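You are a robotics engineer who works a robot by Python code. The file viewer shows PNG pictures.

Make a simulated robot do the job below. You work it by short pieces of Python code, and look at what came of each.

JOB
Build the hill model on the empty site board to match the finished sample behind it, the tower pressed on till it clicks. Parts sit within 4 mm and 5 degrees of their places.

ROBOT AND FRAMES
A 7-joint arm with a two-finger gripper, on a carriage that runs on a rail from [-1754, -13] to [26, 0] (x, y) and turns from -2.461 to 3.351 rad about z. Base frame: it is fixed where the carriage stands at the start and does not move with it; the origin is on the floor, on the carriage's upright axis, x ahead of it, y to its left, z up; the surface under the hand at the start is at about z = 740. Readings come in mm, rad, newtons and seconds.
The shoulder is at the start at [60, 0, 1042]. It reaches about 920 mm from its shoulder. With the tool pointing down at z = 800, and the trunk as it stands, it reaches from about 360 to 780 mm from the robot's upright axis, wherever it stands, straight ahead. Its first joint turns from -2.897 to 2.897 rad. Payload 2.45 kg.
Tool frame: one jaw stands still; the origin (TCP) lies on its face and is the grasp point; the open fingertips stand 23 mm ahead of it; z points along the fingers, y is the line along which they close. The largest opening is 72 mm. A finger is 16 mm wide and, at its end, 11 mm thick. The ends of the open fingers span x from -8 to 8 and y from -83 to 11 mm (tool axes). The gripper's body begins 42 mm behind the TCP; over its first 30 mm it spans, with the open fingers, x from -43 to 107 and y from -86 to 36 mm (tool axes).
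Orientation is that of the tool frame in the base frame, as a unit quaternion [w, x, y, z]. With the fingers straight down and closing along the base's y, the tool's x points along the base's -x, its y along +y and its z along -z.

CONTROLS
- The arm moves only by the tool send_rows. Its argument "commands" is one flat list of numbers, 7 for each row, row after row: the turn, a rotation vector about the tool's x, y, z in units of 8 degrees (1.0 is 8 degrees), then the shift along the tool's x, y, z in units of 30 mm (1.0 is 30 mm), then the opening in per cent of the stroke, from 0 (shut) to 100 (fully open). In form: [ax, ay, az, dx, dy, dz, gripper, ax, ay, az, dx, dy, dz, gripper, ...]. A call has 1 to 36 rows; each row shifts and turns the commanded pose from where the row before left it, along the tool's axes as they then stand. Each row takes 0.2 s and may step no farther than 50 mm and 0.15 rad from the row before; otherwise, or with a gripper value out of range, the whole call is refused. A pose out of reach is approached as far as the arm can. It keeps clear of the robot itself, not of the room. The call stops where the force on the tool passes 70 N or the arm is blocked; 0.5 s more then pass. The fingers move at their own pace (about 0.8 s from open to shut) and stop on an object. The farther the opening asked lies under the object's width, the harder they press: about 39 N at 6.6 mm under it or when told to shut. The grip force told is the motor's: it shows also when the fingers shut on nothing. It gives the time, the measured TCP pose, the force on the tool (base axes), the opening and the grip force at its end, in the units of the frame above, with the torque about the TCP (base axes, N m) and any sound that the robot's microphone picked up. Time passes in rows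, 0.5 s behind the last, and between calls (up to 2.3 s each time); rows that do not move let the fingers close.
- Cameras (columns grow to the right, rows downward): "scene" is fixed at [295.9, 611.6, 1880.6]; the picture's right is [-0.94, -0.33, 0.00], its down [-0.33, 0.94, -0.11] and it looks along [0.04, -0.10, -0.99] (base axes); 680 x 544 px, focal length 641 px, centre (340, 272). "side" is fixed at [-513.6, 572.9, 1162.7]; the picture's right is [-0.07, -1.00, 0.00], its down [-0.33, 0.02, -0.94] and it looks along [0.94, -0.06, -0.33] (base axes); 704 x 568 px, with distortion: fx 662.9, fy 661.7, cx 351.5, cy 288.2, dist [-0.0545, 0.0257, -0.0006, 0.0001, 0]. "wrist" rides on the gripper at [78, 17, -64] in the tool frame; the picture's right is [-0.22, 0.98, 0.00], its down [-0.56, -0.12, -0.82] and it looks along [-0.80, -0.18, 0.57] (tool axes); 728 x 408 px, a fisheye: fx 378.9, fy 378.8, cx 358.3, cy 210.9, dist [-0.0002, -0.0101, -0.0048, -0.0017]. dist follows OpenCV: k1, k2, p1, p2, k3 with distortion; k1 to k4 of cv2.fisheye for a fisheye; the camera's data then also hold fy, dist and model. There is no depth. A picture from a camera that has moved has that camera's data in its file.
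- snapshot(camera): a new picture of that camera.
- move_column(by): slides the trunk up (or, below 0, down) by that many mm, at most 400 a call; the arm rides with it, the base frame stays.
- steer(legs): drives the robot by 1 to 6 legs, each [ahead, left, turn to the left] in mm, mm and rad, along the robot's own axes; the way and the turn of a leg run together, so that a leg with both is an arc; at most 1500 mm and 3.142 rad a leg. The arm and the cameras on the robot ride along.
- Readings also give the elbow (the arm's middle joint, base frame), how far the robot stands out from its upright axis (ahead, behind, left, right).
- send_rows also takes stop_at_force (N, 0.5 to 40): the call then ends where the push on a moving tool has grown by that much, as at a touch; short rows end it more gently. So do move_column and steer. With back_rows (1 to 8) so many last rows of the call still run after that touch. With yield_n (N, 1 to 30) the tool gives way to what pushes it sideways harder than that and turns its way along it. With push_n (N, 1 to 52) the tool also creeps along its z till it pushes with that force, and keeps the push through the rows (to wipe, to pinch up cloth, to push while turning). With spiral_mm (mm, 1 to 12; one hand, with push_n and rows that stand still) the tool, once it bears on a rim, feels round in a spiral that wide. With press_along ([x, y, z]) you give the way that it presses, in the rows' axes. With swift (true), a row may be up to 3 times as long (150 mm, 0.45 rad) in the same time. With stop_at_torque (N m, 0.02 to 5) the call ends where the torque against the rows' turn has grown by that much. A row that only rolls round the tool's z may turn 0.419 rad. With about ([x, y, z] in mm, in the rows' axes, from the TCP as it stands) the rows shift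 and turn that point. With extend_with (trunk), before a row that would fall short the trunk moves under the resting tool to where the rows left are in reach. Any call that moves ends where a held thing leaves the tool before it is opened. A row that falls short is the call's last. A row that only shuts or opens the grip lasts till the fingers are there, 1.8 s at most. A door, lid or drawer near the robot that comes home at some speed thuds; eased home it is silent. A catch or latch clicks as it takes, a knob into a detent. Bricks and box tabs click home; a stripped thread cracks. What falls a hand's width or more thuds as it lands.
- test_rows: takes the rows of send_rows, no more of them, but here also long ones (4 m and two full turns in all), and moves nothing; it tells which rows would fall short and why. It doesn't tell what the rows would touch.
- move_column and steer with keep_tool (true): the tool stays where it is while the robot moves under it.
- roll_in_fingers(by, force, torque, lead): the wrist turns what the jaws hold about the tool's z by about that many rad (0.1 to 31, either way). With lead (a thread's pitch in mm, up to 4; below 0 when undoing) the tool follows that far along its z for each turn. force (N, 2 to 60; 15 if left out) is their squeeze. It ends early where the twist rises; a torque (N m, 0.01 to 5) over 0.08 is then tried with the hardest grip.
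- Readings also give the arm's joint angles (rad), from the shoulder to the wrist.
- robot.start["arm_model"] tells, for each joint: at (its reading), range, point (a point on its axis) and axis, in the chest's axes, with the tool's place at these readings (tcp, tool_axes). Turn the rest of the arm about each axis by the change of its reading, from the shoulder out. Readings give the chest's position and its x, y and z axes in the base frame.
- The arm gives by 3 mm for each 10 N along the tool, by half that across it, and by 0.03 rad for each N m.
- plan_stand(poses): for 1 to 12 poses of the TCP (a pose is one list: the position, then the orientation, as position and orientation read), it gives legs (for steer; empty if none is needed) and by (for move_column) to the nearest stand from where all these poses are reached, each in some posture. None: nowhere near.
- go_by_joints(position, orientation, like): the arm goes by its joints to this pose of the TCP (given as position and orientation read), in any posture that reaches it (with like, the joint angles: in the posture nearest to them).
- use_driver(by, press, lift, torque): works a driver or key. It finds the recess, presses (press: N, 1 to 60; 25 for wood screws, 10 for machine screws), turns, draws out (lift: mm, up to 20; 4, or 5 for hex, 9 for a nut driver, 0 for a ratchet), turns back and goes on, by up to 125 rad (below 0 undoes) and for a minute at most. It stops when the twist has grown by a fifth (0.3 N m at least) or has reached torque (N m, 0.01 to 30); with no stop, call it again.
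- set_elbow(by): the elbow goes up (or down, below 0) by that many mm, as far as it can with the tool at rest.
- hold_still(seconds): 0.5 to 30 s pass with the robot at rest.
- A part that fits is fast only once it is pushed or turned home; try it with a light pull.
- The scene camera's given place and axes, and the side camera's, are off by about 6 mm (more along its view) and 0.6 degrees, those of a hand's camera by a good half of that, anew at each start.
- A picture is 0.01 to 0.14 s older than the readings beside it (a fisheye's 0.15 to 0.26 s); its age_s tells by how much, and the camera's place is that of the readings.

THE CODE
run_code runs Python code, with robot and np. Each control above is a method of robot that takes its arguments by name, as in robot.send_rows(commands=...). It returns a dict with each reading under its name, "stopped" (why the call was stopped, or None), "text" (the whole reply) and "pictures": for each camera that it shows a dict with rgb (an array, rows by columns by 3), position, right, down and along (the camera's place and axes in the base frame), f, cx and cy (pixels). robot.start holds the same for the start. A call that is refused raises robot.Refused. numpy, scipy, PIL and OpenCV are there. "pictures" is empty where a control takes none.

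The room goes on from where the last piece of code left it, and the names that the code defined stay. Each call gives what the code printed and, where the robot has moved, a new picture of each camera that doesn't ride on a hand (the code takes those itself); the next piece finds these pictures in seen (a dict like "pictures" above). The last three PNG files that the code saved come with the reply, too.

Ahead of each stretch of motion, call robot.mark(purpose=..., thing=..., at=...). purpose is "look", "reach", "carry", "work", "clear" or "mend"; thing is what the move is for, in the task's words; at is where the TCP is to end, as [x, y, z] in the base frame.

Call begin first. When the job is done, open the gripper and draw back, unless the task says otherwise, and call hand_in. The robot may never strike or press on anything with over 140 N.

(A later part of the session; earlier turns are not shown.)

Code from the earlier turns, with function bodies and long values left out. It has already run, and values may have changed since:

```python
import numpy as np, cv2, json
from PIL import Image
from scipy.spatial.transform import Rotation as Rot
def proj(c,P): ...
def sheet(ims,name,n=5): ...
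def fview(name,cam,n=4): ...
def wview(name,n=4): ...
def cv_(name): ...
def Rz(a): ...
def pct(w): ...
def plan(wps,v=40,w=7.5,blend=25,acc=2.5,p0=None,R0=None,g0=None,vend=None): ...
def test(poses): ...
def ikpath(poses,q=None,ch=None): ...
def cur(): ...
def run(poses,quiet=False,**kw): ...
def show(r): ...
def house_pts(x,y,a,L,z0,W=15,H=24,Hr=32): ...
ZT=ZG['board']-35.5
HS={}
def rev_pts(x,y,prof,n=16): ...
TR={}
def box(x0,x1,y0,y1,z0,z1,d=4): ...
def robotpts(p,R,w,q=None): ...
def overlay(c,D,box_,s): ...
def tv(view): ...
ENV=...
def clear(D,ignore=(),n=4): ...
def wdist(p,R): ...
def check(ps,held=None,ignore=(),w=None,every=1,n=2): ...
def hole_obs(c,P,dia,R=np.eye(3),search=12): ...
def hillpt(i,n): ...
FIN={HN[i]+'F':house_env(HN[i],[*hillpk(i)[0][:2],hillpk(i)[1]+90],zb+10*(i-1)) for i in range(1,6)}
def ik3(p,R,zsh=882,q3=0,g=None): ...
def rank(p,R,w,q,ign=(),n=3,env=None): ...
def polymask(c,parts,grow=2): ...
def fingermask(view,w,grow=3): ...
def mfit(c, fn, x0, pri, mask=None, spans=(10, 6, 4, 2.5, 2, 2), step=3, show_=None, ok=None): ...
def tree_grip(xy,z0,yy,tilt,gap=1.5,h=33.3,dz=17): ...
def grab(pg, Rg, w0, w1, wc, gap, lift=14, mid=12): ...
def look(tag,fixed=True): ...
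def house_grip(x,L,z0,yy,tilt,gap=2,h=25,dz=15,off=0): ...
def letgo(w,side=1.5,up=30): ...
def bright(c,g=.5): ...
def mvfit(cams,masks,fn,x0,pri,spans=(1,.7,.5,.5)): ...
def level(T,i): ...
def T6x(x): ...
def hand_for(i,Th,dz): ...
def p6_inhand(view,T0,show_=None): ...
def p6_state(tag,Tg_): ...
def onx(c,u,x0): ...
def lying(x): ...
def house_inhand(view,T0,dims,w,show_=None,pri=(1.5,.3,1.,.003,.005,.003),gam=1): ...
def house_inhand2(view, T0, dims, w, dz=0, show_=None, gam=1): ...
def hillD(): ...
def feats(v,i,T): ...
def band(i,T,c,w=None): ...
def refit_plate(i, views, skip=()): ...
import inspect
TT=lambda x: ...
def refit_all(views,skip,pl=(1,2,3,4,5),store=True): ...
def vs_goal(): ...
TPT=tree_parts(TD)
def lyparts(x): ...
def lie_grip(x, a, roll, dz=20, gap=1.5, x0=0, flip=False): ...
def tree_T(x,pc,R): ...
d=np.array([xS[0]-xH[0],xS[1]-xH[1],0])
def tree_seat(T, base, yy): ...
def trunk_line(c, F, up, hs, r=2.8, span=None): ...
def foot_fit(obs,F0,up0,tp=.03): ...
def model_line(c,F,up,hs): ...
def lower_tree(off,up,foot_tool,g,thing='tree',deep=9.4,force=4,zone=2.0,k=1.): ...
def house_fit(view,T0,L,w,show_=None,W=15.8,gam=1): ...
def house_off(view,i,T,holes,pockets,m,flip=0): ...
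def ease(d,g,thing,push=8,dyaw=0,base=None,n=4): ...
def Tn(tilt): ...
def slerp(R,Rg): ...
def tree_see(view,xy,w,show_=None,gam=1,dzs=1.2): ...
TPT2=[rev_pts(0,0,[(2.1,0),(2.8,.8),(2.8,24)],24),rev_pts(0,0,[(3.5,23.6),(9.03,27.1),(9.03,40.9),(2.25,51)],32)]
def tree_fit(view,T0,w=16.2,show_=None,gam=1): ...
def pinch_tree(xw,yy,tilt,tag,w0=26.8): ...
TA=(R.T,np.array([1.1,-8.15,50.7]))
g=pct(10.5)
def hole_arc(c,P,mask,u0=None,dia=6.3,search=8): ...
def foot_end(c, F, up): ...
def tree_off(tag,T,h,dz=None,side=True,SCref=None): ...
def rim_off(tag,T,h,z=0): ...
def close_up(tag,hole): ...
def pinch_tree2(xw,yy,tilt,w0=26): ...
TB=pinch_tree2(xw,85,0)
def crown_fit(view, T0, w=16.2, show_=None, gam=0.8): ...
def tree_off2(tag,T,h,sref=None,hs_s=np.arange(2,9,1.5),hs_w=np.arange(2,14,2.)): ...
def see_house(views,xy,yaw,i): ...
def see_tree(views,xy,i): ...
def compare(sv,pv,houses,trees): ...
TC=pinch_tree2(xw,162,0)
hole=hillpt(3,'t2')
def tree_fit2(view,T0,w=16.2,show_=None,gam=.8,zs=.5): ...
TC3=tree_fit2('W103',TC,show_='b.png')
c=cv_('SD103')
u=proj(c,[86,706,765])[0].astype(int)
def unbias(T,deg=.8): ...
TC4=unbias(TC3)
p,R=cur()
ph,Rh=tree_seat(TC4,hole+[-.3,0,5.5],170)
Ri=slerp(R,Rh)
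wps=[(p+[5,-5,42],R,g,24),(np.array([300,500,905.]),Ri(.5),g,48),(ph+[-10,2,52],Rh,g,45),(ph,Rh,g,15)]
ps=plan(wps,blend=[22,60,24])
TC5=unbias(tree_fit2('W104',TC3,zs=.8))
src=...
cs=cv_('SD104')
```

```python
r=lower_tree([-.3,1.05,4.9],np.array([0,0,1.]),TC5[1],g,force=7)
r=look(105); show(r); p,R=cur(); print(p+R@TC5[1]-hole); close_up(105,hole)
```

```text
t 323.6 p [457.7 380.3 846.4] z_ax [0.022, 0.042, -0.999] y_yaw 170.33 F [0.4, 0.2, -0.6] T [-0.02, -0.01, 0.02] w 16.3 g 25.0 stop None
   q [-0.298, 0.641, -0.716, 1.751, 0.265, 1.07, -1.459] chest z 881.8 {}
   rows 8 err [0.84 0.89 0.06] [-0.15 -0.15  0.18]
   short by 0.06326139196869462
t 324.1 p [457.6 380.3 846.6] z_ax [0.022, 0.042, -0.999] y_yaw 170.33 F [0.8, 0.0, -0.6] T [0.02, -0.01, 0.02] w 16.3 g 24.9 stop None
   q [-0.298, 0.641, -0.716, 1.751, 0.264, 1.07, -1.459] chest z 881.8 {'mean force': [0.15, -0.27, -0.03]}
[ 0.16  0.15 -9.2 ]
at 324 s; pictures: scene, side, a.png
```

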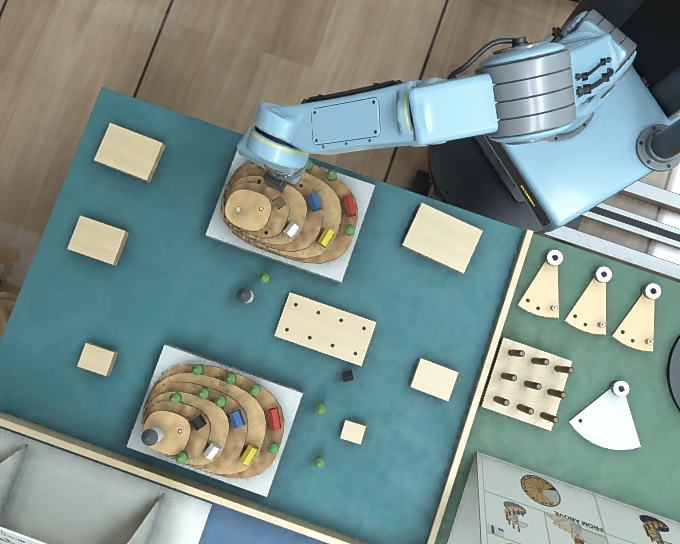

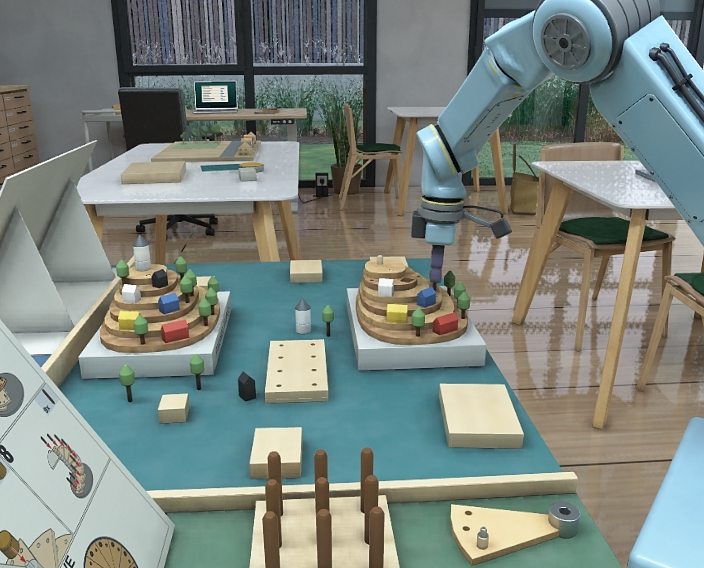

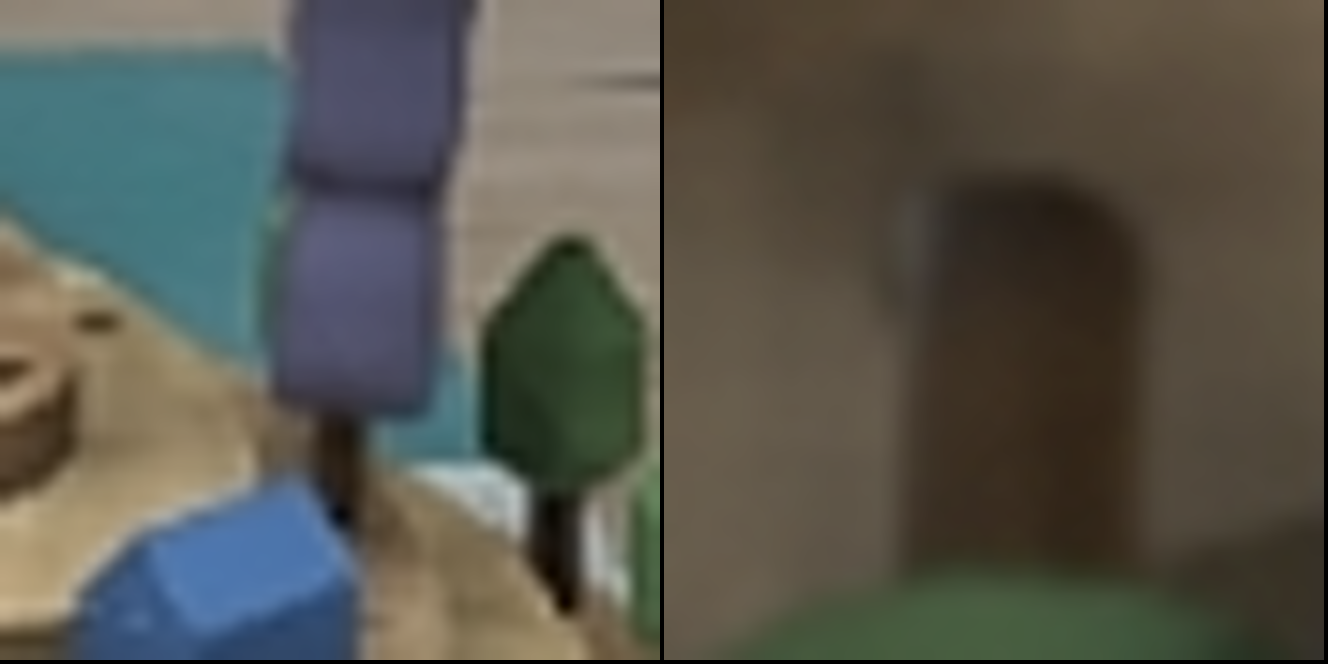

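```python
ENV['p3t2']=FIN['p3t2']
for yy in(145,155,165):
  for tilt in(21,24,27):
    p_,R_=tree_grip(TR['D'],ZT,yy,tilt,gap=2,h=32.8); qq,e=ik3(p_,R_,882,-.7); print(yy,tilt,'d %.0f / %.0f'%(wdist(p_,R_),wdist(p_+[0,0,20],R_)),rank(p_,R_,26,qq,('tD','table'),3))
for yy in(165,175,185,195,205):
    p_,R_=tree_seat(Tn(24),hillpt(4,'t')-[0,0,10],yy); qq,e=ik3(p_,R_,882,-.7); print(yy,qq.round(2),rank(p_+R_[:,1]*2,R_,23,qq,(),4))
```

```text
145 21 d 730 / 733 [(30.1, 'body', 'tE'), (30.4, 'body', 'sh1'), (31.8, 'mov', 'b6')]
145 24 d 721 / 724 [(27.3, 'body', 'tE'), (31.4, 'body', 'sh1'), (31.8, 'mov', 'b6')]
145 27 d 712 / 715 [(24.5, 'body', 'tE'), (31.7, 'mov', 'b6'), (32.7, 'body', 'sh1')]
155 21 d 725 / 727 [(23.7, 'body', 'sp1t4'), (25.8, 'body', 'sh1'), (33.8, 'mov', 'b6')]
155 24 d 715 / 718 [(26.0, 'body', 'sh1'), (26.7, 'body', 'sp1t4'), (32.2, 'body', 'tE')]
155 27 d 706 / 708 [(26.4, 'body', 'sh1'), (29.0, 'body', 'tE'), (29.7, 'body', 'sp1t4')]
165 21 d 722 / 724 [(13.0, 'body', 'sp1t4'), (19.9, 'body', 'sh1'), (34.9, 'mov', 'sample')]
165 24 d 712 / 714 [(15.7, 'body', 'sp1t4'), (19.6, 'body', 'sh1'), (34.8, 'mov', 'sample')]
165 27 d 702 / 704 [(18.4, 'body', 'sp1t4'), (19.5, 'body', 'sh1'), (34.8, 'mov', 'sample')]
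165 [-0.2   0.62 -0.7   1.8   0.8   0.94 -1.77] [(6.4, 'fix', 'h5'), (8.8, 'fix', 'h6'), (12.3, 'mov', 'h5'), (12.4, 'fix', 'p3t2')]
175 [-0.17  0.64 -0.7   1.77  0.76  1.05 -1.96] [(7.9, 'fix', 'h5'), (10.5, 'fix', 'p3t2'), (11.1, 'mov', 'h5'), (12.2, 'fix', 'h6')]
185 [-0.14  0.66 -0.7   1.72  0.7   1.16 -2.15] [(9.2, 'fix', 'h5'), (9.6, 'fix', 'p3t2'), (10.0, 'mov', 'h5'), (13.9, 'mov', 'h6')]
195 [-0.12  0.69 -0.7   1.67  0.64  1.28 -2.33] [(9.1, 'mov', 'h5'), (9.9, 'fix', 'h5'), (11.0, 'fix', 'p3t2'), (11.4, 'mov', 'h6')]
205 [-0.1   0.72 -0.7   1.62  0.56  1.39 -2.5 ] [(7.6, 'mov', 'h6'), (7.9, 'mov', 'h5'), (10.7, 'fix', 'h5'), (12.1, 'fix', 'p3t2')]
at 324 s; pictures: none, as the robot has not moved
```

```python
pg,Rg=tree_grip(TR['D'],ZT,155,23,gap=2.5,h=32.8)
p,R=cur(); rel,p1=letgo(23,side=2); Ri=slerp(R,Rg)
wps=[(p1+[0,0,44],R,pct(23),22),(np.array([345,540,905.]),Ri(.45),pct(26),48),(pg+[0,-14,68],Rg,pct(26),48),(pg+[0,0,20],Rg,pct(26),18)]
ps=plan(wps,p0=p1,R0=R,g0=pct(23),blend=[16,60,26]); check(rel+ps,n=2); tx=test(rel+ps); print(tx)
def minclear(ps,held=None,ignore=(),w=None):
    Q=ikpath(ps); out=[]
    for (p_,R_,g_),q in zip(ps,Q):
        D=robotpts(p_,R_,w if w is not None else g_*.72,q[:7])
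        if held is not None: D['held']=held@R_.T+p_
        c=clear(D,ignore,1); out.append(c[0][0] if c else 45)
    return min(out)
mc=minclear(ps[2:-2],ignore=('p3t2','tD')); print(mc); assert mc>14 and tx.startswith('every')
robot.mark(purpose='clear',thing='tree',at=p1.tolist()); r=run(rel,quiet=True)
robot.mark(purpose='reach',thing='tree',at=pg.tolist()); r=run(ps)
look(106); xw=tree_see('W106',TR['D'],26,'b.png'); print(xw[:2]-TR['D'][:2])
```

```text
0 [457. 380. 846.] d 530 [-0.3   0.64 -0.72  1.76  0.27  1.06 -1.46  0.  ] [(0.4, 'mov', 'p3t2'), (1.7, 'fix', 'p3t2')]
1 [455. 380. 846.] d 529 [-0.3   0.64 -0.72  1.76  0.27  1.06 -1.46  0.  ] [(2.5, 'mov', 'p3t2'), (3.1, 'fix', 'p3t2')]
2 [455. 380. 860.] d 533 [-0.31  0.62 -0.73  1.74  0.24  1.1  -1.45  0.  ] [(2.6, 'mov', 'p3t2'), (3.1, 'fix', 'p3t2')]
3 [455. 381. 881.] d 539 [-0.32  0.59 -0.75  1.72  0.19  1.15 -1.44  0.  ] [(13.6, 'mov', 'p3t2'), (14.3, 'fix', 'p3t2')]
4 [447. 392. 891.] d 543 [-0.36  0.58 -0.75  1.7   0.18  1.17 -1.41  0.  ] [(20.8, 'mov', 'p3t2'), (29.0, 'fix', 'p3t2')]
5 [424. 425. 894.] d 544 [-0.43  0.58 -0.76  1.7   0.21  1.15 -1.32  0.  ] [(34.7, 'fix', 'whiteF'), (38.7, 'mov', 'h6')]
6 [398. 463. 898.] d 549 [-0.51  0.59 -0.76  1.68  0.25  1.13 -1.22  0.  ] [(34.0, 'mov', 'whiteF'), (39.8, 'fix', 'whiteF')]
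7 [372. 500. 901.] d 557 [-0.58  0.6  -0.77  1.64  0.28  1.12 -1.11  0.  ] [(43.1, 'mov', 'whiteF')]
8 [349. 539. 901.] d 570 [-0.65  0.64 -0.77  1.59  0.32  1.1  -1.02  0.  ] []
9 [329. 579. 897.] d 586 [-0.69  0.69 -0.77  1.52  0.35  1.1  -0.93  0.  ] []
10 [311. 621. 890.] d 607 [-0.72  0.76 -0.77  1.42  0.38  1.1  -0.84  0.  ] []
11 [294. 663. 882.] d 629 [-0.74  0.84 -0.78  1.3   0.41  1.11 -0.75  0.  ] []
12 [277. 704. 874.] d 654 [-0.75  0.92 -0.78  1.16  0.42  1.14 -0.65  0.  ] []
13 [260. 746. 866.] d 681 [-0.74  1.02 -0.8   0.99  0.43  1.18 -0.55  0.  ] []
14 [245. 780. 859.] d 704 [-0.72  1.11 -0.82  0.79  0.42  1.24 -0.45  0.  ] [(44.5, 'mov', 'sp1t4')]
15 [240. 795. 848.] d 713 [-0.7   1.17 -0.83  0.7   0.41  1.27 -0.4   0.  ] [(35.7, 'fix', 'tD'), (41.8, 'mov', 'sp1t4')]
16 [239. 802. 835.] d 717 [-0.69  1.2  -0.83  0.65  0.42  1.27 -0.38  0.  ] [(22.0, 'fix', 'tD'), (27.5, 'mov', 'tD')]
17 [239. 807. 819.] d 719 [-0.68  1.23 -0.82  0.62  0.43  1.25 -0.36  0.  ] [(8.6, 'fix', 'tD'), (15.2, 'mov', 'tD')]
18 [239. 810. 808.] d 721 [-0.68  1.26 -0.82  0.6   0.43  1.25 -0.35  0.  ] [(2.8, 'fix', 'tD'), (7.3, 'mov', 'tD')]
every row is in reach
34.0
t 328.7 p [239.9 810.4 809.3] z_ax [0.168, 0.356, -0.919] y_yaw 154.95 F [0.1, -0.1, 0.2] T [-0.01, -0.04, -0.04] w 26.6 g 0.0 stop None
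   q [-0.665, 1.25, -0.777, 0.593, 0.389, 1.232, -0.332] chest z 881.7 {}
   rows 17 err [1.1  0.35 0.81] [ 0.12 -0.19 -0.05]
  fit [250.51 810.18   0.44] n 110 med res 0.17 px
[-0.39 -1.55]
at 329 s; pictures: scene, side, b.png
```

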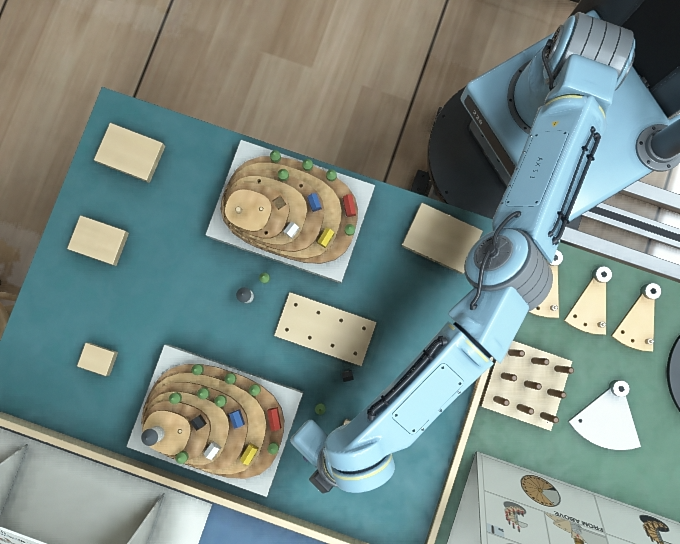

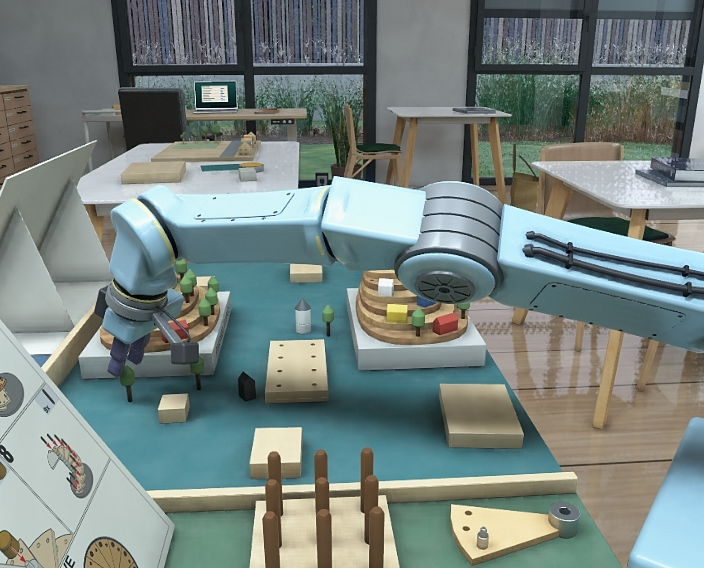

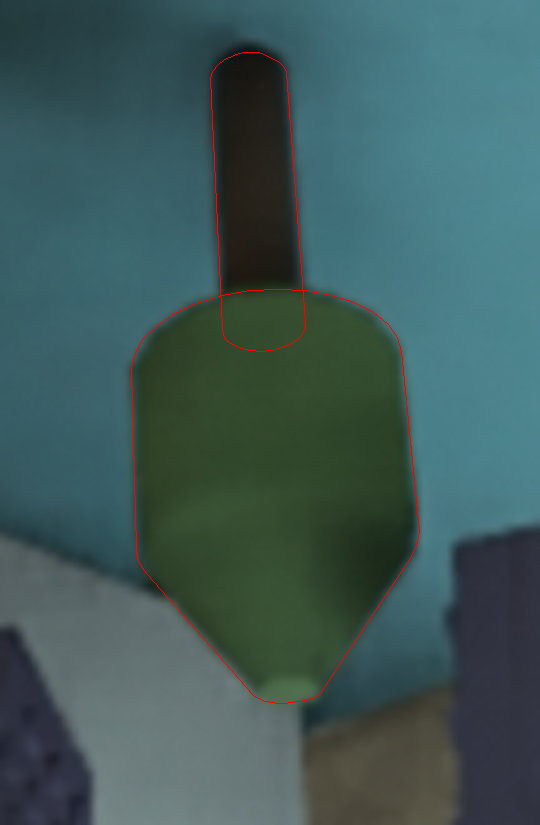

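```python
def tparts(d): return [rev_pts(0,0,[(2.0,0),(2.8,.8),(2.8,24)],24),rev_pts(0,0,[(3.5,23.6+d[0]),(9.0,27.1+d[0]),(9.0,40.9+d[1]),(2.25+d[3],51+d[2])],32)]
ds=[]
for v,k in(('W91','A'),('W98','B'),('W102','C'),('W106','D')):
    x=mfit(cv_(v),lambda x:[P+[x[0],x[1],ZT+x[2]] for P in tparts(x[3:])],np.array([*TR[k][:2],0,0,0,0,0]),np.array([3,3,1.2,1,1,1,.4]),fingermask(v,26),spans=(10,6,4,2,2)); ds.append(x[3:])
d=np.mean(ds,0); print(d); TPT2=tparts(d)
xw=tree_see('W106',TR['D'],26)
TDn=pinch_tree2(xw,155,23,26.6); ENV.pop('tD',None); r=look(107); TD3=tree_fit2('W107',TDn,show_='b.png')
```

```text
fit [243.21 499.74   0.46   1.11   0.68   0.69  -0.12] n 81 med res 0.14 px
  fit [136.26 519.93  -0.33   0.9    0.72   0.31   0.07] n 69 med res 0.10 px
  fit [ 85.73 706.     0.73   0.91   0.61   0.45   0.01] n 71 med res 0.13 px
Traceback (most recent call last):
  File "code230", line 5, in <module>
    x=mfit(cv_(v),lambda x:[P+[x[0],x[1],ZT+x[2]] for P in tparts(x[3:])],np.array([*TR[k][:2],0,0,0,0,0]),np.array([3,3,1.2,1,1,1,.4]),fingermask(v,26),spans=(10,6,4,2,2)); ds.append(x[3:])
  File "code90", line 26, in mfit
    x=least_squares(lambda x:np.append(res(x)*Wt/.5,(x-x0)/pri),x,loss='soft_l1').x
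      ~~~~~~~~~~~~~^^^^^^^^^^^^^^^^^^^^^^^^^^^^^^^^^^^^^^^^^^^^^^^^^^^^^^^^^^^^^^
  File "code90", line 26, in <lambda>
    x=least_squares(lambda x:np.append(res(x)*Wt/.5,(x-x0)/pri),x,loss='soft_l1').x
                                       ~~~^^^
  File "code90", line 25, in res
    ps_=fn(x); off=np.cumsum([0]+[len(P) for P in ps_])[K]; P=np.vstack(ps_); return ((proj(c,P[A_+off]*(1-F)+P[B_+off]*F)-U)*N).sum(1)
                                                                                              ~^^^^^^^^
IndexError: index 179 is out of bounds for axis 0 with size 169
at 329 s; pictures: none, as the robot has not moved
```

```python
d=np.mean(ds,0); print(d); TPT2=tparts(d)
xw=tree_see('W106',TR['D'],26)
TDn=pinch_tree2(xw,155,23,26.6); ENV.pop('tD',None); r=look(107); TD3=tree_fit2('W107',TDn,show_='b.png'); tree_fit2('W103',TC); tree_fit2('W92',TA)
```

```text
[ 0.97  0.67  0.49 -0.02]
  fit [250.23 809.84   0.04] n 112 med res 0.16 px
t 331.2 p [241.4 808.  787.4] z_ax [0.161, 0.356, -0.92] y_yaw 155.12 F [0.5, 0.0, 0.4] T [-0.01, 0.02, 0.01] w 16.4 g 38.9 stop None
   q [-0.686, 1.26, -0.805, 0.661, 0.466, 1.178, -0.361] chest z 882.2 {}
   rows 7 err [ 1.27  0.78 -1.14] [0.11 0.21 0.12]
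  fit [ 0.36  0.48 -1.98  0.01 -0.02] n 80 med res 0.13 px
  foot in tool [13.01 -7.84 45.76] was [13.35 -8.1  47.45] lean [ 0.43 -1.31]
  fit [-0.21  0.13 -1.   -0.    0.03] n 57 med res 0.12 px
  foot in tool [ 0.82 -7.85 49.3 ] was [-0.04 -8.1  50.32] lean [-0.22  1.85]
  fit [ 0.91  0.15 -0.37  0.   -0.01] n 55 med res 0.17 px
  foot in tool [ 1.78 -8.1  50.33] was [ 1.1  -8.15 50.7 ] lean [ 0.17 -0.4 ]
at 332 s; pictures: scene, side, b.png
```

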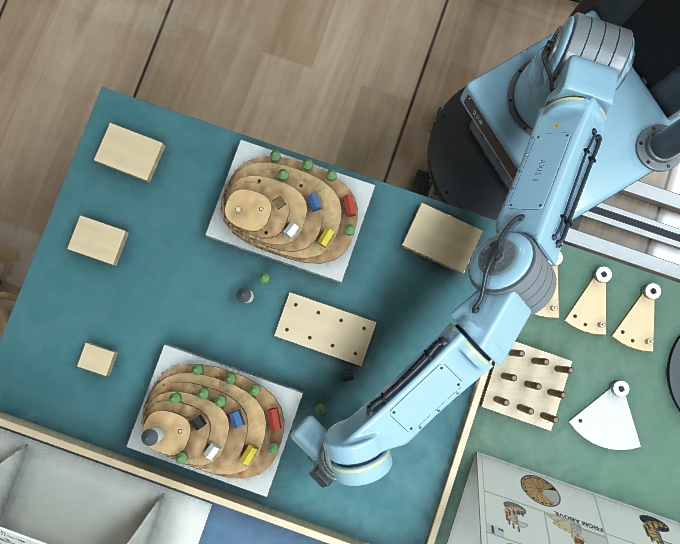

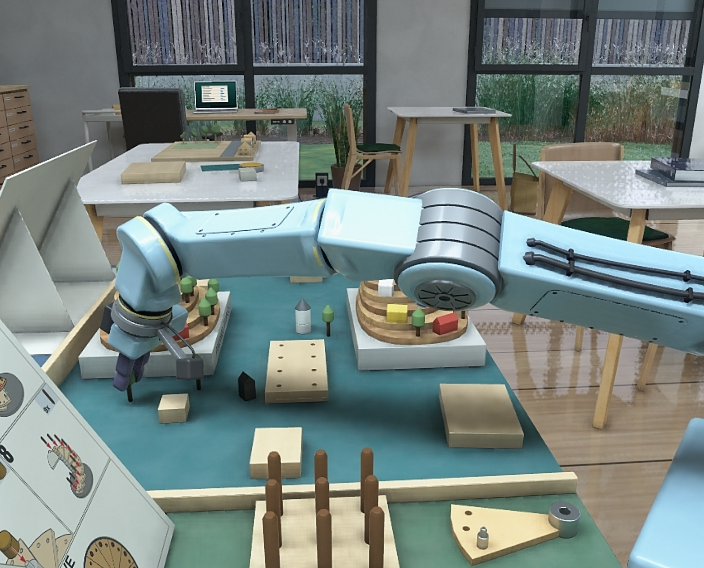

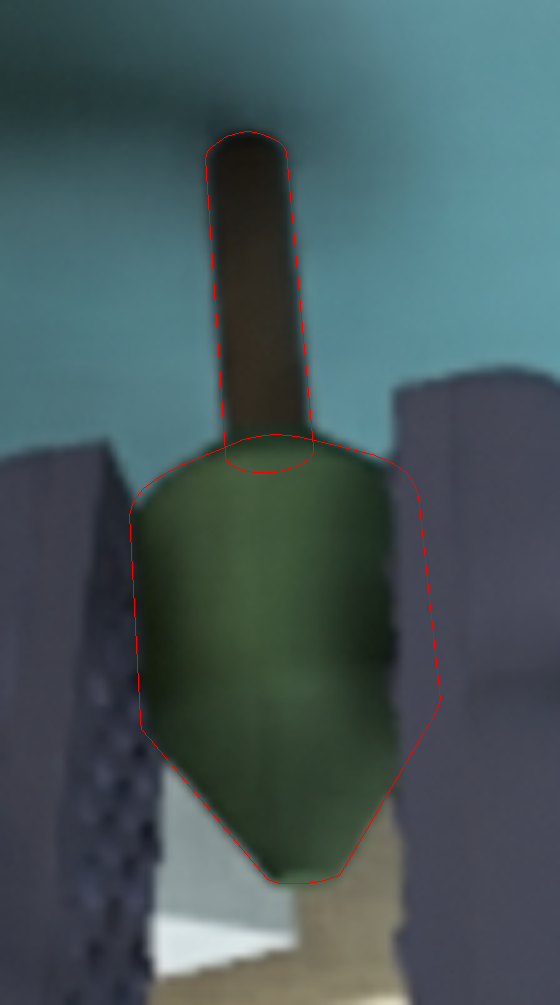

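```python
TD4=(Rot.from_rotvec([0,np.radians(.6),0]).as_matrix()@TD3[0],TD3[1]); heldT=np.vstack(TPT2)@TD4[0].T+TD4[1]
hole=hillpt(4,'t'); p,R=cur(); ph,Rh=tree_seat(TD4,hole+[0,-.5,5.5],180); Ri=slerp(R,Rh)
wps=[(p+[0,-8,62],R,g,26),(np.array([380,570,915.]),Ri(.5),g,48),(ph+[-6,8,48],Rh,g,45),(ph,Rh,g,15)]
ps=plan(wps,blend=[26,60,20]); check(ps,held=heldT,w=16.4,n=2); tx=test(ps); mc=minclear(ps[1:-3],heldT,w=16.4); print(tx,mc); assert mc>14 and tx.startswith('every')
robot.mark(purpose='carry',thing='tree',at=(ph-[0,0,15]).tolist()); r=run(ps)
look(108); TD5=tree_fit2('W108',TD4,zs=.8,show_='b.png')
off=tree_off2(108,TD5,(4,'t'),hs_s=np.arange(3,16,2.))
```

```text
0 [241. 806. 803.] d 716 [-0.69  1.24 -0.81  0.66  0.45  1.2  -0.37  0.  ] [(15.3, 'held', 'table'), (35.4, 'body', 'sp1t4')]
1 [241. 802. 827.] d 716 [-0.69  1.21 -0.82  0.66  0.43  1.25 -0.38  0.  ] [(40.0, 'held', 'table'), (42.3, 'held', 'b6')]
2 [244. 794. 847.] d 712 [-0.7   1.16 -0.82  0.71  0.42  1.25 -0.41  0.  ] []
3 [260. 768. 859.] d 694 [-0.72  1.07 -0.8   0.89  0.45  1.18 -0.51  0.  ] [(43.8, 'held', 'tE')]
4 [283. 730. 870.] d 666 [-0.72  0.96 -0.76  1.09  0.48  1.09 -0.65  0.  ] [(32.3, 'held', 'tE'), (44.5, 'held', 'sh1')]
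5 [306. 691. 881.] d 641 [-0.69  0.87 -0.73  1.24  0.5   1.03 -0.77  0.  ] []
6 [330. 653. 892.] d 619 [-0.65  0.78 -0.71  1.36  0.5   0.99 -0.9   0.  ] []
7 [353. 614. 902.] d 601 [-0.59  0.71 -0.68  1.45  0.5   0.98 -1.02  0.  ] []
8 [377. 576. 911.] d 585 [-0.52  0.65 -0.66  1.52  0.5   0.98 -1.15  0.  ] []
9 [400. 539. 915.] d 572 [-0.44  0.6  -0.63  1.58  0.5   0.99 -1.27  0.  ] []
10 [424. 503. 916.] d 563 [-0.35  0.57 -0.6   1.62  0.5   1.01 -1.41  0.  ] [(44.7, 'held', 'whiteF')]
11 [448. 467. 916.] d 557 [-0.25  0.54 -0.57  1.64  0.49  1.04 -1.55  0.  ] [(33.6, 'held', 'h6'), (37.7, 'held', 'whiteF')]
12 [472. 431. 916.] d 555 [-0.15  0.53 -0.55  1.65  0.47  1.09 -1.69  0.  ] [(31.8, 'held', 'pinS'), (33.3, 'held', 'h6')]
13 [487. 409. 914.] d 555 [-0.09  0.54 -0.54  1.65  0.46  1.12 -1.78  0.  ] [(31.7, 'held', 'h6'), (40.8, 'held', 'h5')]
14 [492. 402. 905.] d 552 [-0.07  0.54 -0.53  1.67  0.47  1.11 -1.81  0.  ] [(26.7, 'held', 'h6'), (32.4, 'held', 'h5')]
15 [494. 399. 892.] d 548 [-0.05  0.56 -0.52  1.68  0.5   1.09 -1.83  0.  ] [(19.5, 'held', 'h5'), (19.8, 'held', 'h6')]
16 [496. 396. 878.] d 544 [-0.04  0.58 -0.51  1.7   0.53  1.06 -1.86  0.  ] [(6.6, 'held', 'h5'), (15.2, 'held', 'h4')]
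17 [497. 395. 868.] d 541 [-0.03  0.59 -0.5   1.71  0.55  1.04 -1.88  0.  ] [(5.1, 'held', 'h5'), (5.5, 'held', 'h4')]
every row is in reach 26.7
t 335.6 p [495.5 394.2 869.1] z_ax [-0.003, 0.381, -0.924] y_yaw 179.57 F [1.1, -0.6, -0.2] T [-0.02, 0.02, 0.0] w 16.4 g 38.8 stop None
   q [-0.03, 0.586, -0.497, 1.716, 0.559, 1.026, -1.869] chest z 882.5 {}
   rows 18 err [-1.46 -0.39  0.72] [ 0.12 -0.13 -0.43]
  fit [-0.38 -0.18  0.58 -0.01 -0.01] n 80 med res 0.42 px
  foot in tool [12.37 -7.78 46.45] was [13.01 -7.84 45.76] lean [-0.45 -0.49]
   arc points 26 shift px [-0.74  3.06]
   side hole px [ 0.2  -0.23]
   widths [2.6, 2.6, 2.6, 2.6, 2.6, 2.7, 2.8] [2.5, 3.2, 2.9, 2.4, 2.7, 2.9]
   trunk fit res 11.2 lean deg [ 0.4 -0.5]
   foot end higher by: side -0.4 hand -1.4
   off [-0.41  0.66  4.04]
at 336 s; pictures: scene, side, b.png, a.png
```

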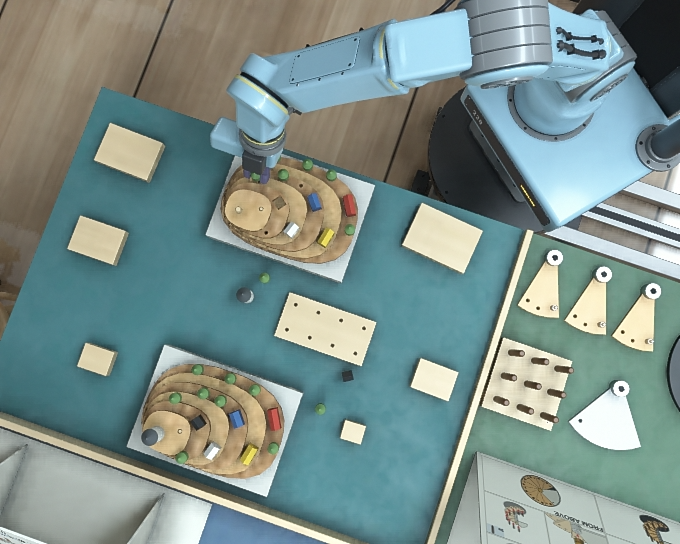

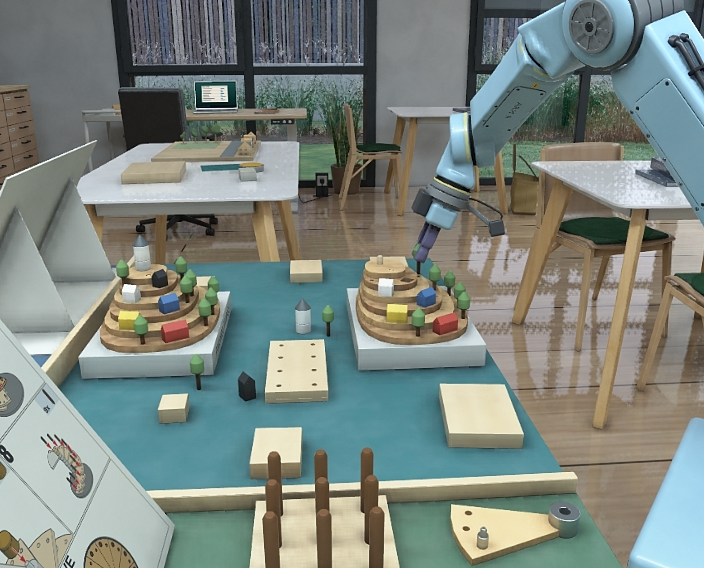

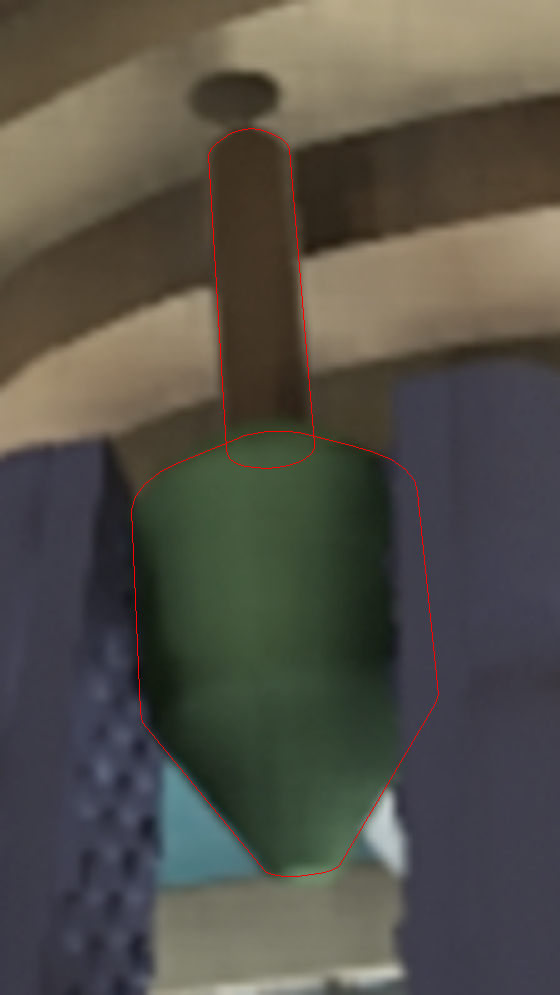

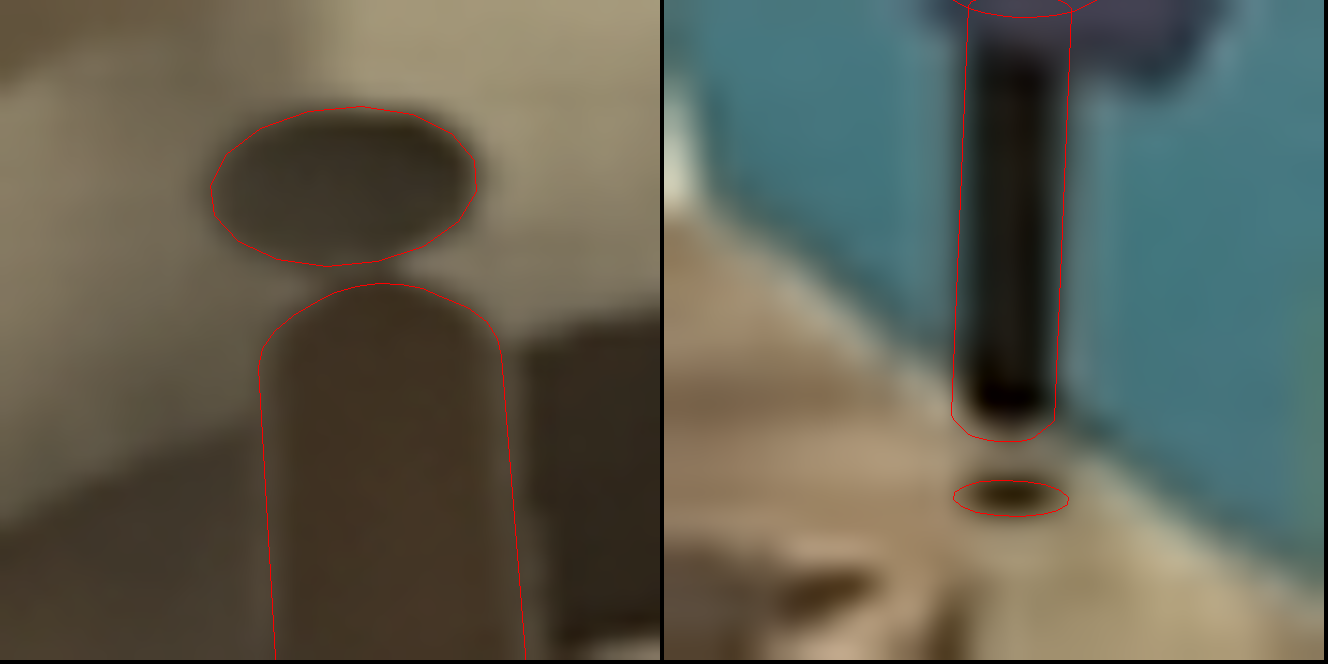

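```python
r=lower_tree([-.45,.55,4.6],np.array([0,0,1.]),TD5[1],g,force=7)
r=look(109); show(r); p,R=cur(); print(p+R@TD5[1]-hole); close_up(109,hole)
```

```text
t 338.0 p [496.3 393.3 855. ] z_ax [-0.004, 0.386, -0.923] y_yaw 179.75 F [-0.5, 2.5, 0.1] T [0.11, 0.02, 0.04] w 16.4 g 38.6 stop None
   q [-0.014, 0.604, -0.478, 1.73, 0.592, 0.997, -1.894] chest z 882.5 {}
   rows 8 err [-0.49 -0.57  0.31] [ 0.34 -0.03 -0.07]
   short by 0.3137050983359586
t 338.5 p [496.4 393.3 854.9] z_ax [-0.004, 0.386, -0.923] y_yaw 179.75 F [-0.3, 2.7, -0.1] T [0.12, -0.01, 0.02] w 16.4 g 39.3 stop None
   q [-0.014, 0.604, -0.478, 1.731, 0.592, 0.997, -1.894] chest z 882.5 {'mean force': [0.07, 2.41, 0.6]}
[-0.31 -0.44 -8.46]
at 339 s; pictures: scene, side, a.png
```

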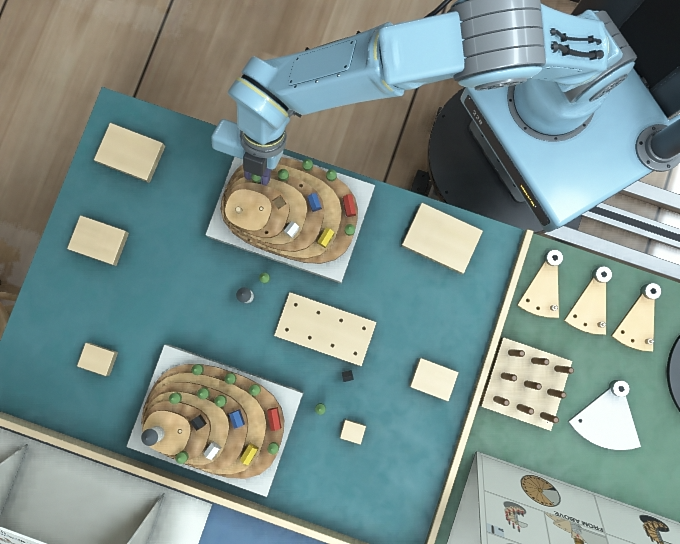

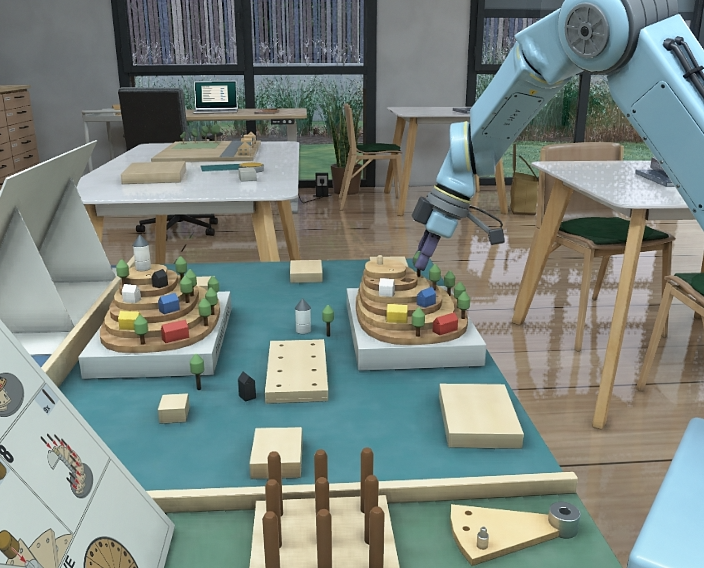

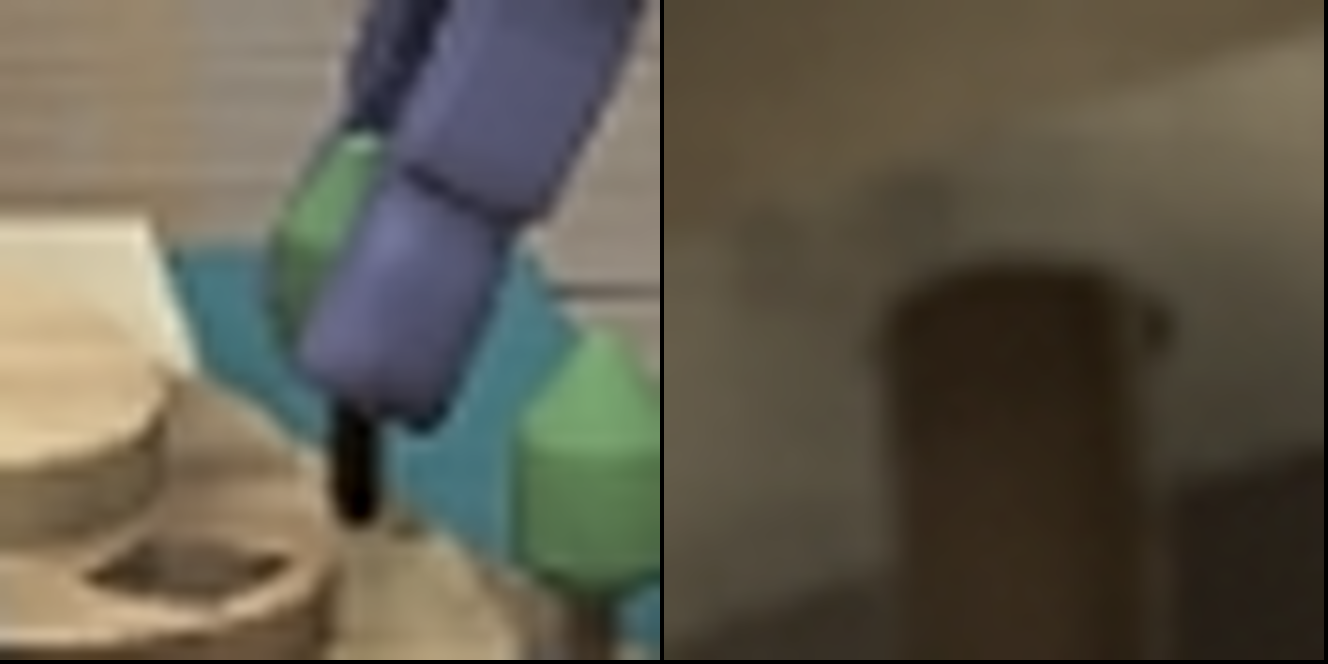

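```python
ENV['p4t']=FIN['p4t']
xb=mvfit([cv_('SC109'),cv_('SD109')],[None,None],lambda x:[house_pts(x[0],x[1],x[2],17.7,ZT,15.8,25.3,34.3)],HS['black'][:3],np.array([2,2,4.]))
pg,Rg=house_grip(xb,17.7,ZT,xb[2]+180,0,h=27); print(pg,wdist(pg,Rg),rank(pg,Rg,26,None,('black',),4))
p,R=cur(); rel,p1=letgo(23,side=2); Ri=slerp(R,Rg)
wps=[(p1+[0,-3,46],R,pct(23),22),(np.array([400,500,912.]),Ri(.4),pct(26),45),(pg+[8,-8,72],Rg,pct(26),45),(pg+[0,0,22],Rg,pct(26),20)]
ps=plan(wps,p0=p1,R0=R,g0=pct(23),blend=[16,55,28]); check(rel+ps,n=2); tx=test(rel+ps); print(tx)
mc=minclear(ps[2:-2],ignore=('p4t','black')); print(mc); assert mc>14 and tx.startswith('every')
robot.mark(purpose='clear',thing='tree',at=p1.tolist()); r=run(rel,quiet=True)
robot.mark(purpose='reach',thing='black house',at=pg.tolist()); r=run(ps)
look(110); c=bright(cv_('W110'),.7); m=fingermask('W110',26)
xw=mfit(c,lambda x:[house_pts(x[0],x[1],x[2],x[3],ZT+x[4],15.8,25.3,34.3)],np.array([*xb[:3],17.8,0]),np.array([3,3,4.,.5,1]),m,spans=(8,5,3,2),show_='b.png')
```

```text
mv [253.28 661.2   31.15] [(32, 0.19), (62, 0.1)]
[244.94 656.16 782.05] 642.0549178105007 [(6.1, 'fix', 'rack'), (19.0, 'fix', 'table'), (19.0, 'mov', 'table'), (24.4, 'mov', 'rack')]
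0 [496. 394. 855.] d 535 [-0.02  0.6  -0.48  1.73  0.59  1.   -1.89  0.  ] [(-0.2, 'fix', 'p4t'), (2.0, 'mov', 'p4t')]
1 [495. 394. 855.] d 534 [-0.02  0.6  -0.48  1.74  0.59  0.99 -1.89  0.  ] [(1.2, 'fix', 'p4t'), (4.0, 'mov', 'p4t')]
2 [495. 393. 868.] d 538 [-0.03  0.58 -0.49  1.73  0.56  1.02 -1.87  0.  ] [(1.3, 'fix', 'p4t'), (4.1, 'mov', 'p4t')]
3 [494. 392. 888.] d 543 [-0.04  0.55 -0.51  1.7   0.51  1.07 -1.85  0.  ] [(11.9, 'fix', 'p4t'), (13.8, 'mov', 'p4t')]
4 [488. 399. 901.] d 547 [-0.07  0.54 -0.52  1.69  0.47  1.09 -1.82  0.  ] [(19.6, 'mov', 'p4t'), (24.1, 'fix', 'p4t')]
5 [465. 425. 904.] d 551 [-0.14  0.54 -0.52  1.67  0.41  1.09 -1.76  0.  ] [(34.2, 'mov', 'p4t'), (39.9, 'mov', 'pinL')]
6 [437. 457. 908.] d 559 [-0.23  0.54 -0.53  1.64  0.34  1.11 -1.69  0.  ] [(42.8, 'fix', 'whiteF')]
7 [409. 489. 908.] d 569 [-0.32  0.56 -0.53  1.6   0.28  1.14 -1.64  0.  ] []
8 [381. 519. 903.] d 579 [-0.39  0.6  -0.53  1.55  0.22  1.16 -1.59  0.  ] []
9 [352. 548. 893.] d 590 [-0.46  0.64 -0.52  1.5   0.17  1.19 -1.55  0.  ] []
10 [323. 578. 882.] d 604 [-0.52  0.69 -0.51  1.43  0.12  1.23 -1.52  0.  ] []
11 [294. 607. 870.] d 621 [-0.57  0.75 -0.5   1.35  0.07  1.29 -1.5   0.  ] []
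12 [268. 633. 860.] d 639 [-0.61  0.82 -0.49  1.25  0.02  1.36 -1.49  0.  ] []
13 [255. 646. 847.] d 646 [-0.62  0.85 -0.48  1.21  0.01  1.37 -1.49  0.  ] []
14 [250. 651. 832.] d 647 [-0.63  0.88 -0.48  1.2   0.02  1.35 -1.48  0.  ] [(34.3, 'fix', 'black'), (35.4, 'mov', 'black')]
15 [247. 655. 814.] d 646 [-0.63  0.91 -0.47  1.21  0.04  1.32 -1.46  0.  ] [(16.1, 'fix', 'black'), (18.0, 'mov', 'black')]
16 [245. 656. 804.] d 645 [-0.63  0.92 -0.47  1.21  0.05  1.3  -1.46  0.  ] [(6.1, 'fix', 'black'), (9.6, 'mov', 'black')]
every row is in reach
35.2
t 343.1 p [243.8 654.7 802.8] z_ax [-0.001, -0.002, -1.0] y_yaw -148.57 F [0.4, 0.7, 0.5] T [0.01, 0.02, -0.02] w 25.7 g 0.1 stop None
   q [-0.641, 0.922, -0.487, 1.22, 0.07, 1.299, -1.475] chest z 882.7 {}
   rows 15 err [-1.14 -1.46 -1.25] [-0.1   0.06  0.29]
  fit [252.66 661.94  32.55  17.91  -0.63] n 73 med res 0.10 px
at 344 s; pictures: scene, side, b.png
```

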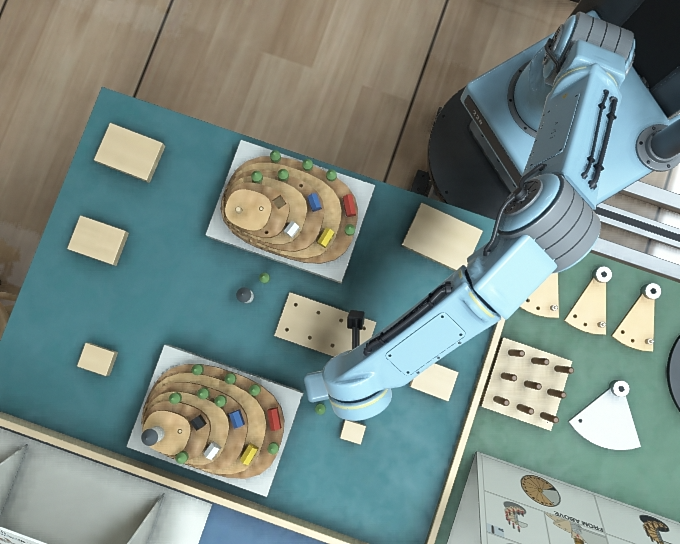

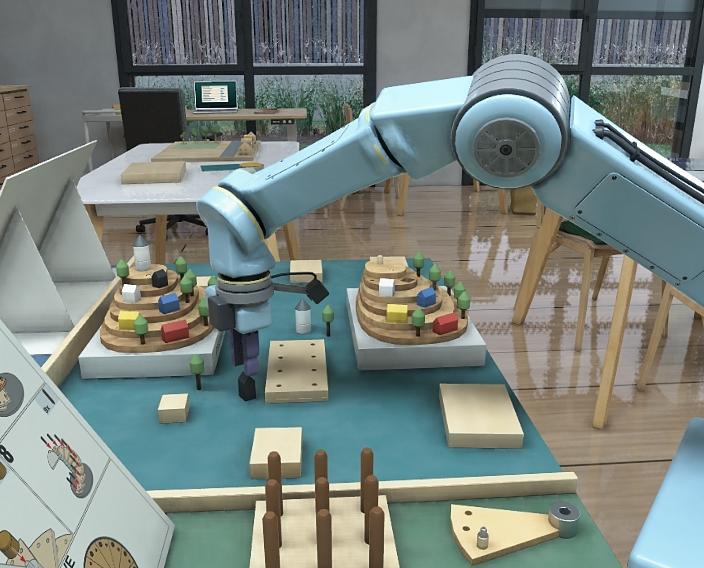

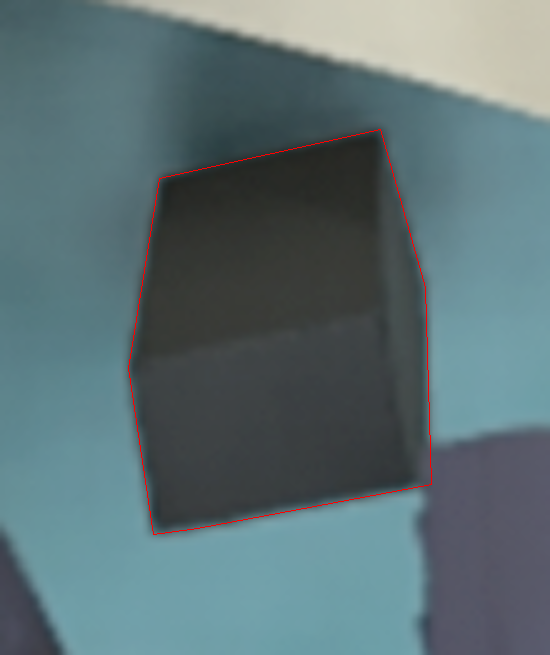

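```python
xB=xw[:3]; pg,Rg=house_grip(xB,xw[3],ZT+xw[4],xB[2]+180,0,h=26.6)
ps,pc=grab(pg,Rg,25.7,22.4,10.5,2)
robot.mark(purpose='reach',thing='black house',at=pc.tolist()); r=run(ps)
r=look(111); p,R=cur(); w=r['width']
T0=(R.T@Rz(xB[2]+180),(np.array([xB[0],xB[1],ZT+xw[4]])-p)@R); print(T0[1],w)
TK=house_fit('W111',T0,xw[3],w,'a.png',gam=.7)
refit_all(['SC111'],('p3t2','p4t','pk3','pk4'),pl=(3,5)); vs_goal()
```

```text
t 345.4 p [244.7 656.8 782.2] z_ax [-0.001, -0.002, -1.0] y_yaw -147.23 F [-0.4, 0.1, 0.0] T [-0.05, -0.02, 0.05] w 17.0 g 26.4 stop None
   q [-0.63, 0.951, -0.466, 1.227, 0.087, 1.25, -1.482] chest z 882.7 {}
   rows 7 err [-1.09 -0.76  1.19] [-0.1   0.06  0.22]
[-0.02 -8.53 41.92] 17.0
  fit [-0.02  0.93  0.16  0.94 17.9 ] n 49 med res 0.15 px
  base in tool [ 0.92 -8.55 41.76]
3 shift, turn from nominal [-0.04 -0.05 -0.12] res 0.03
5 shift, turn from nominal [0.7  0.02 0.22] res 0.54
red [-0.8 -0.4]; p1t1 [-0.5 -0.1]; p1t2 [-1.   0.1]; p1t3 [-0.7 -0.4]; p1t4 [-0.8 -0.5]; yellow [-0.3  0.9]; blue [-1.2 -0.1]; p3t1 [-1.9 -0.3]; p3t2 [-1.7 -1.1]; white [-0.7  0.5]; p4t [-1.3 -0.6]; black [-0.  -0.3]; p5t [-0.7 -0.9];
at 346 s; pictures: scene, side, a.png
```

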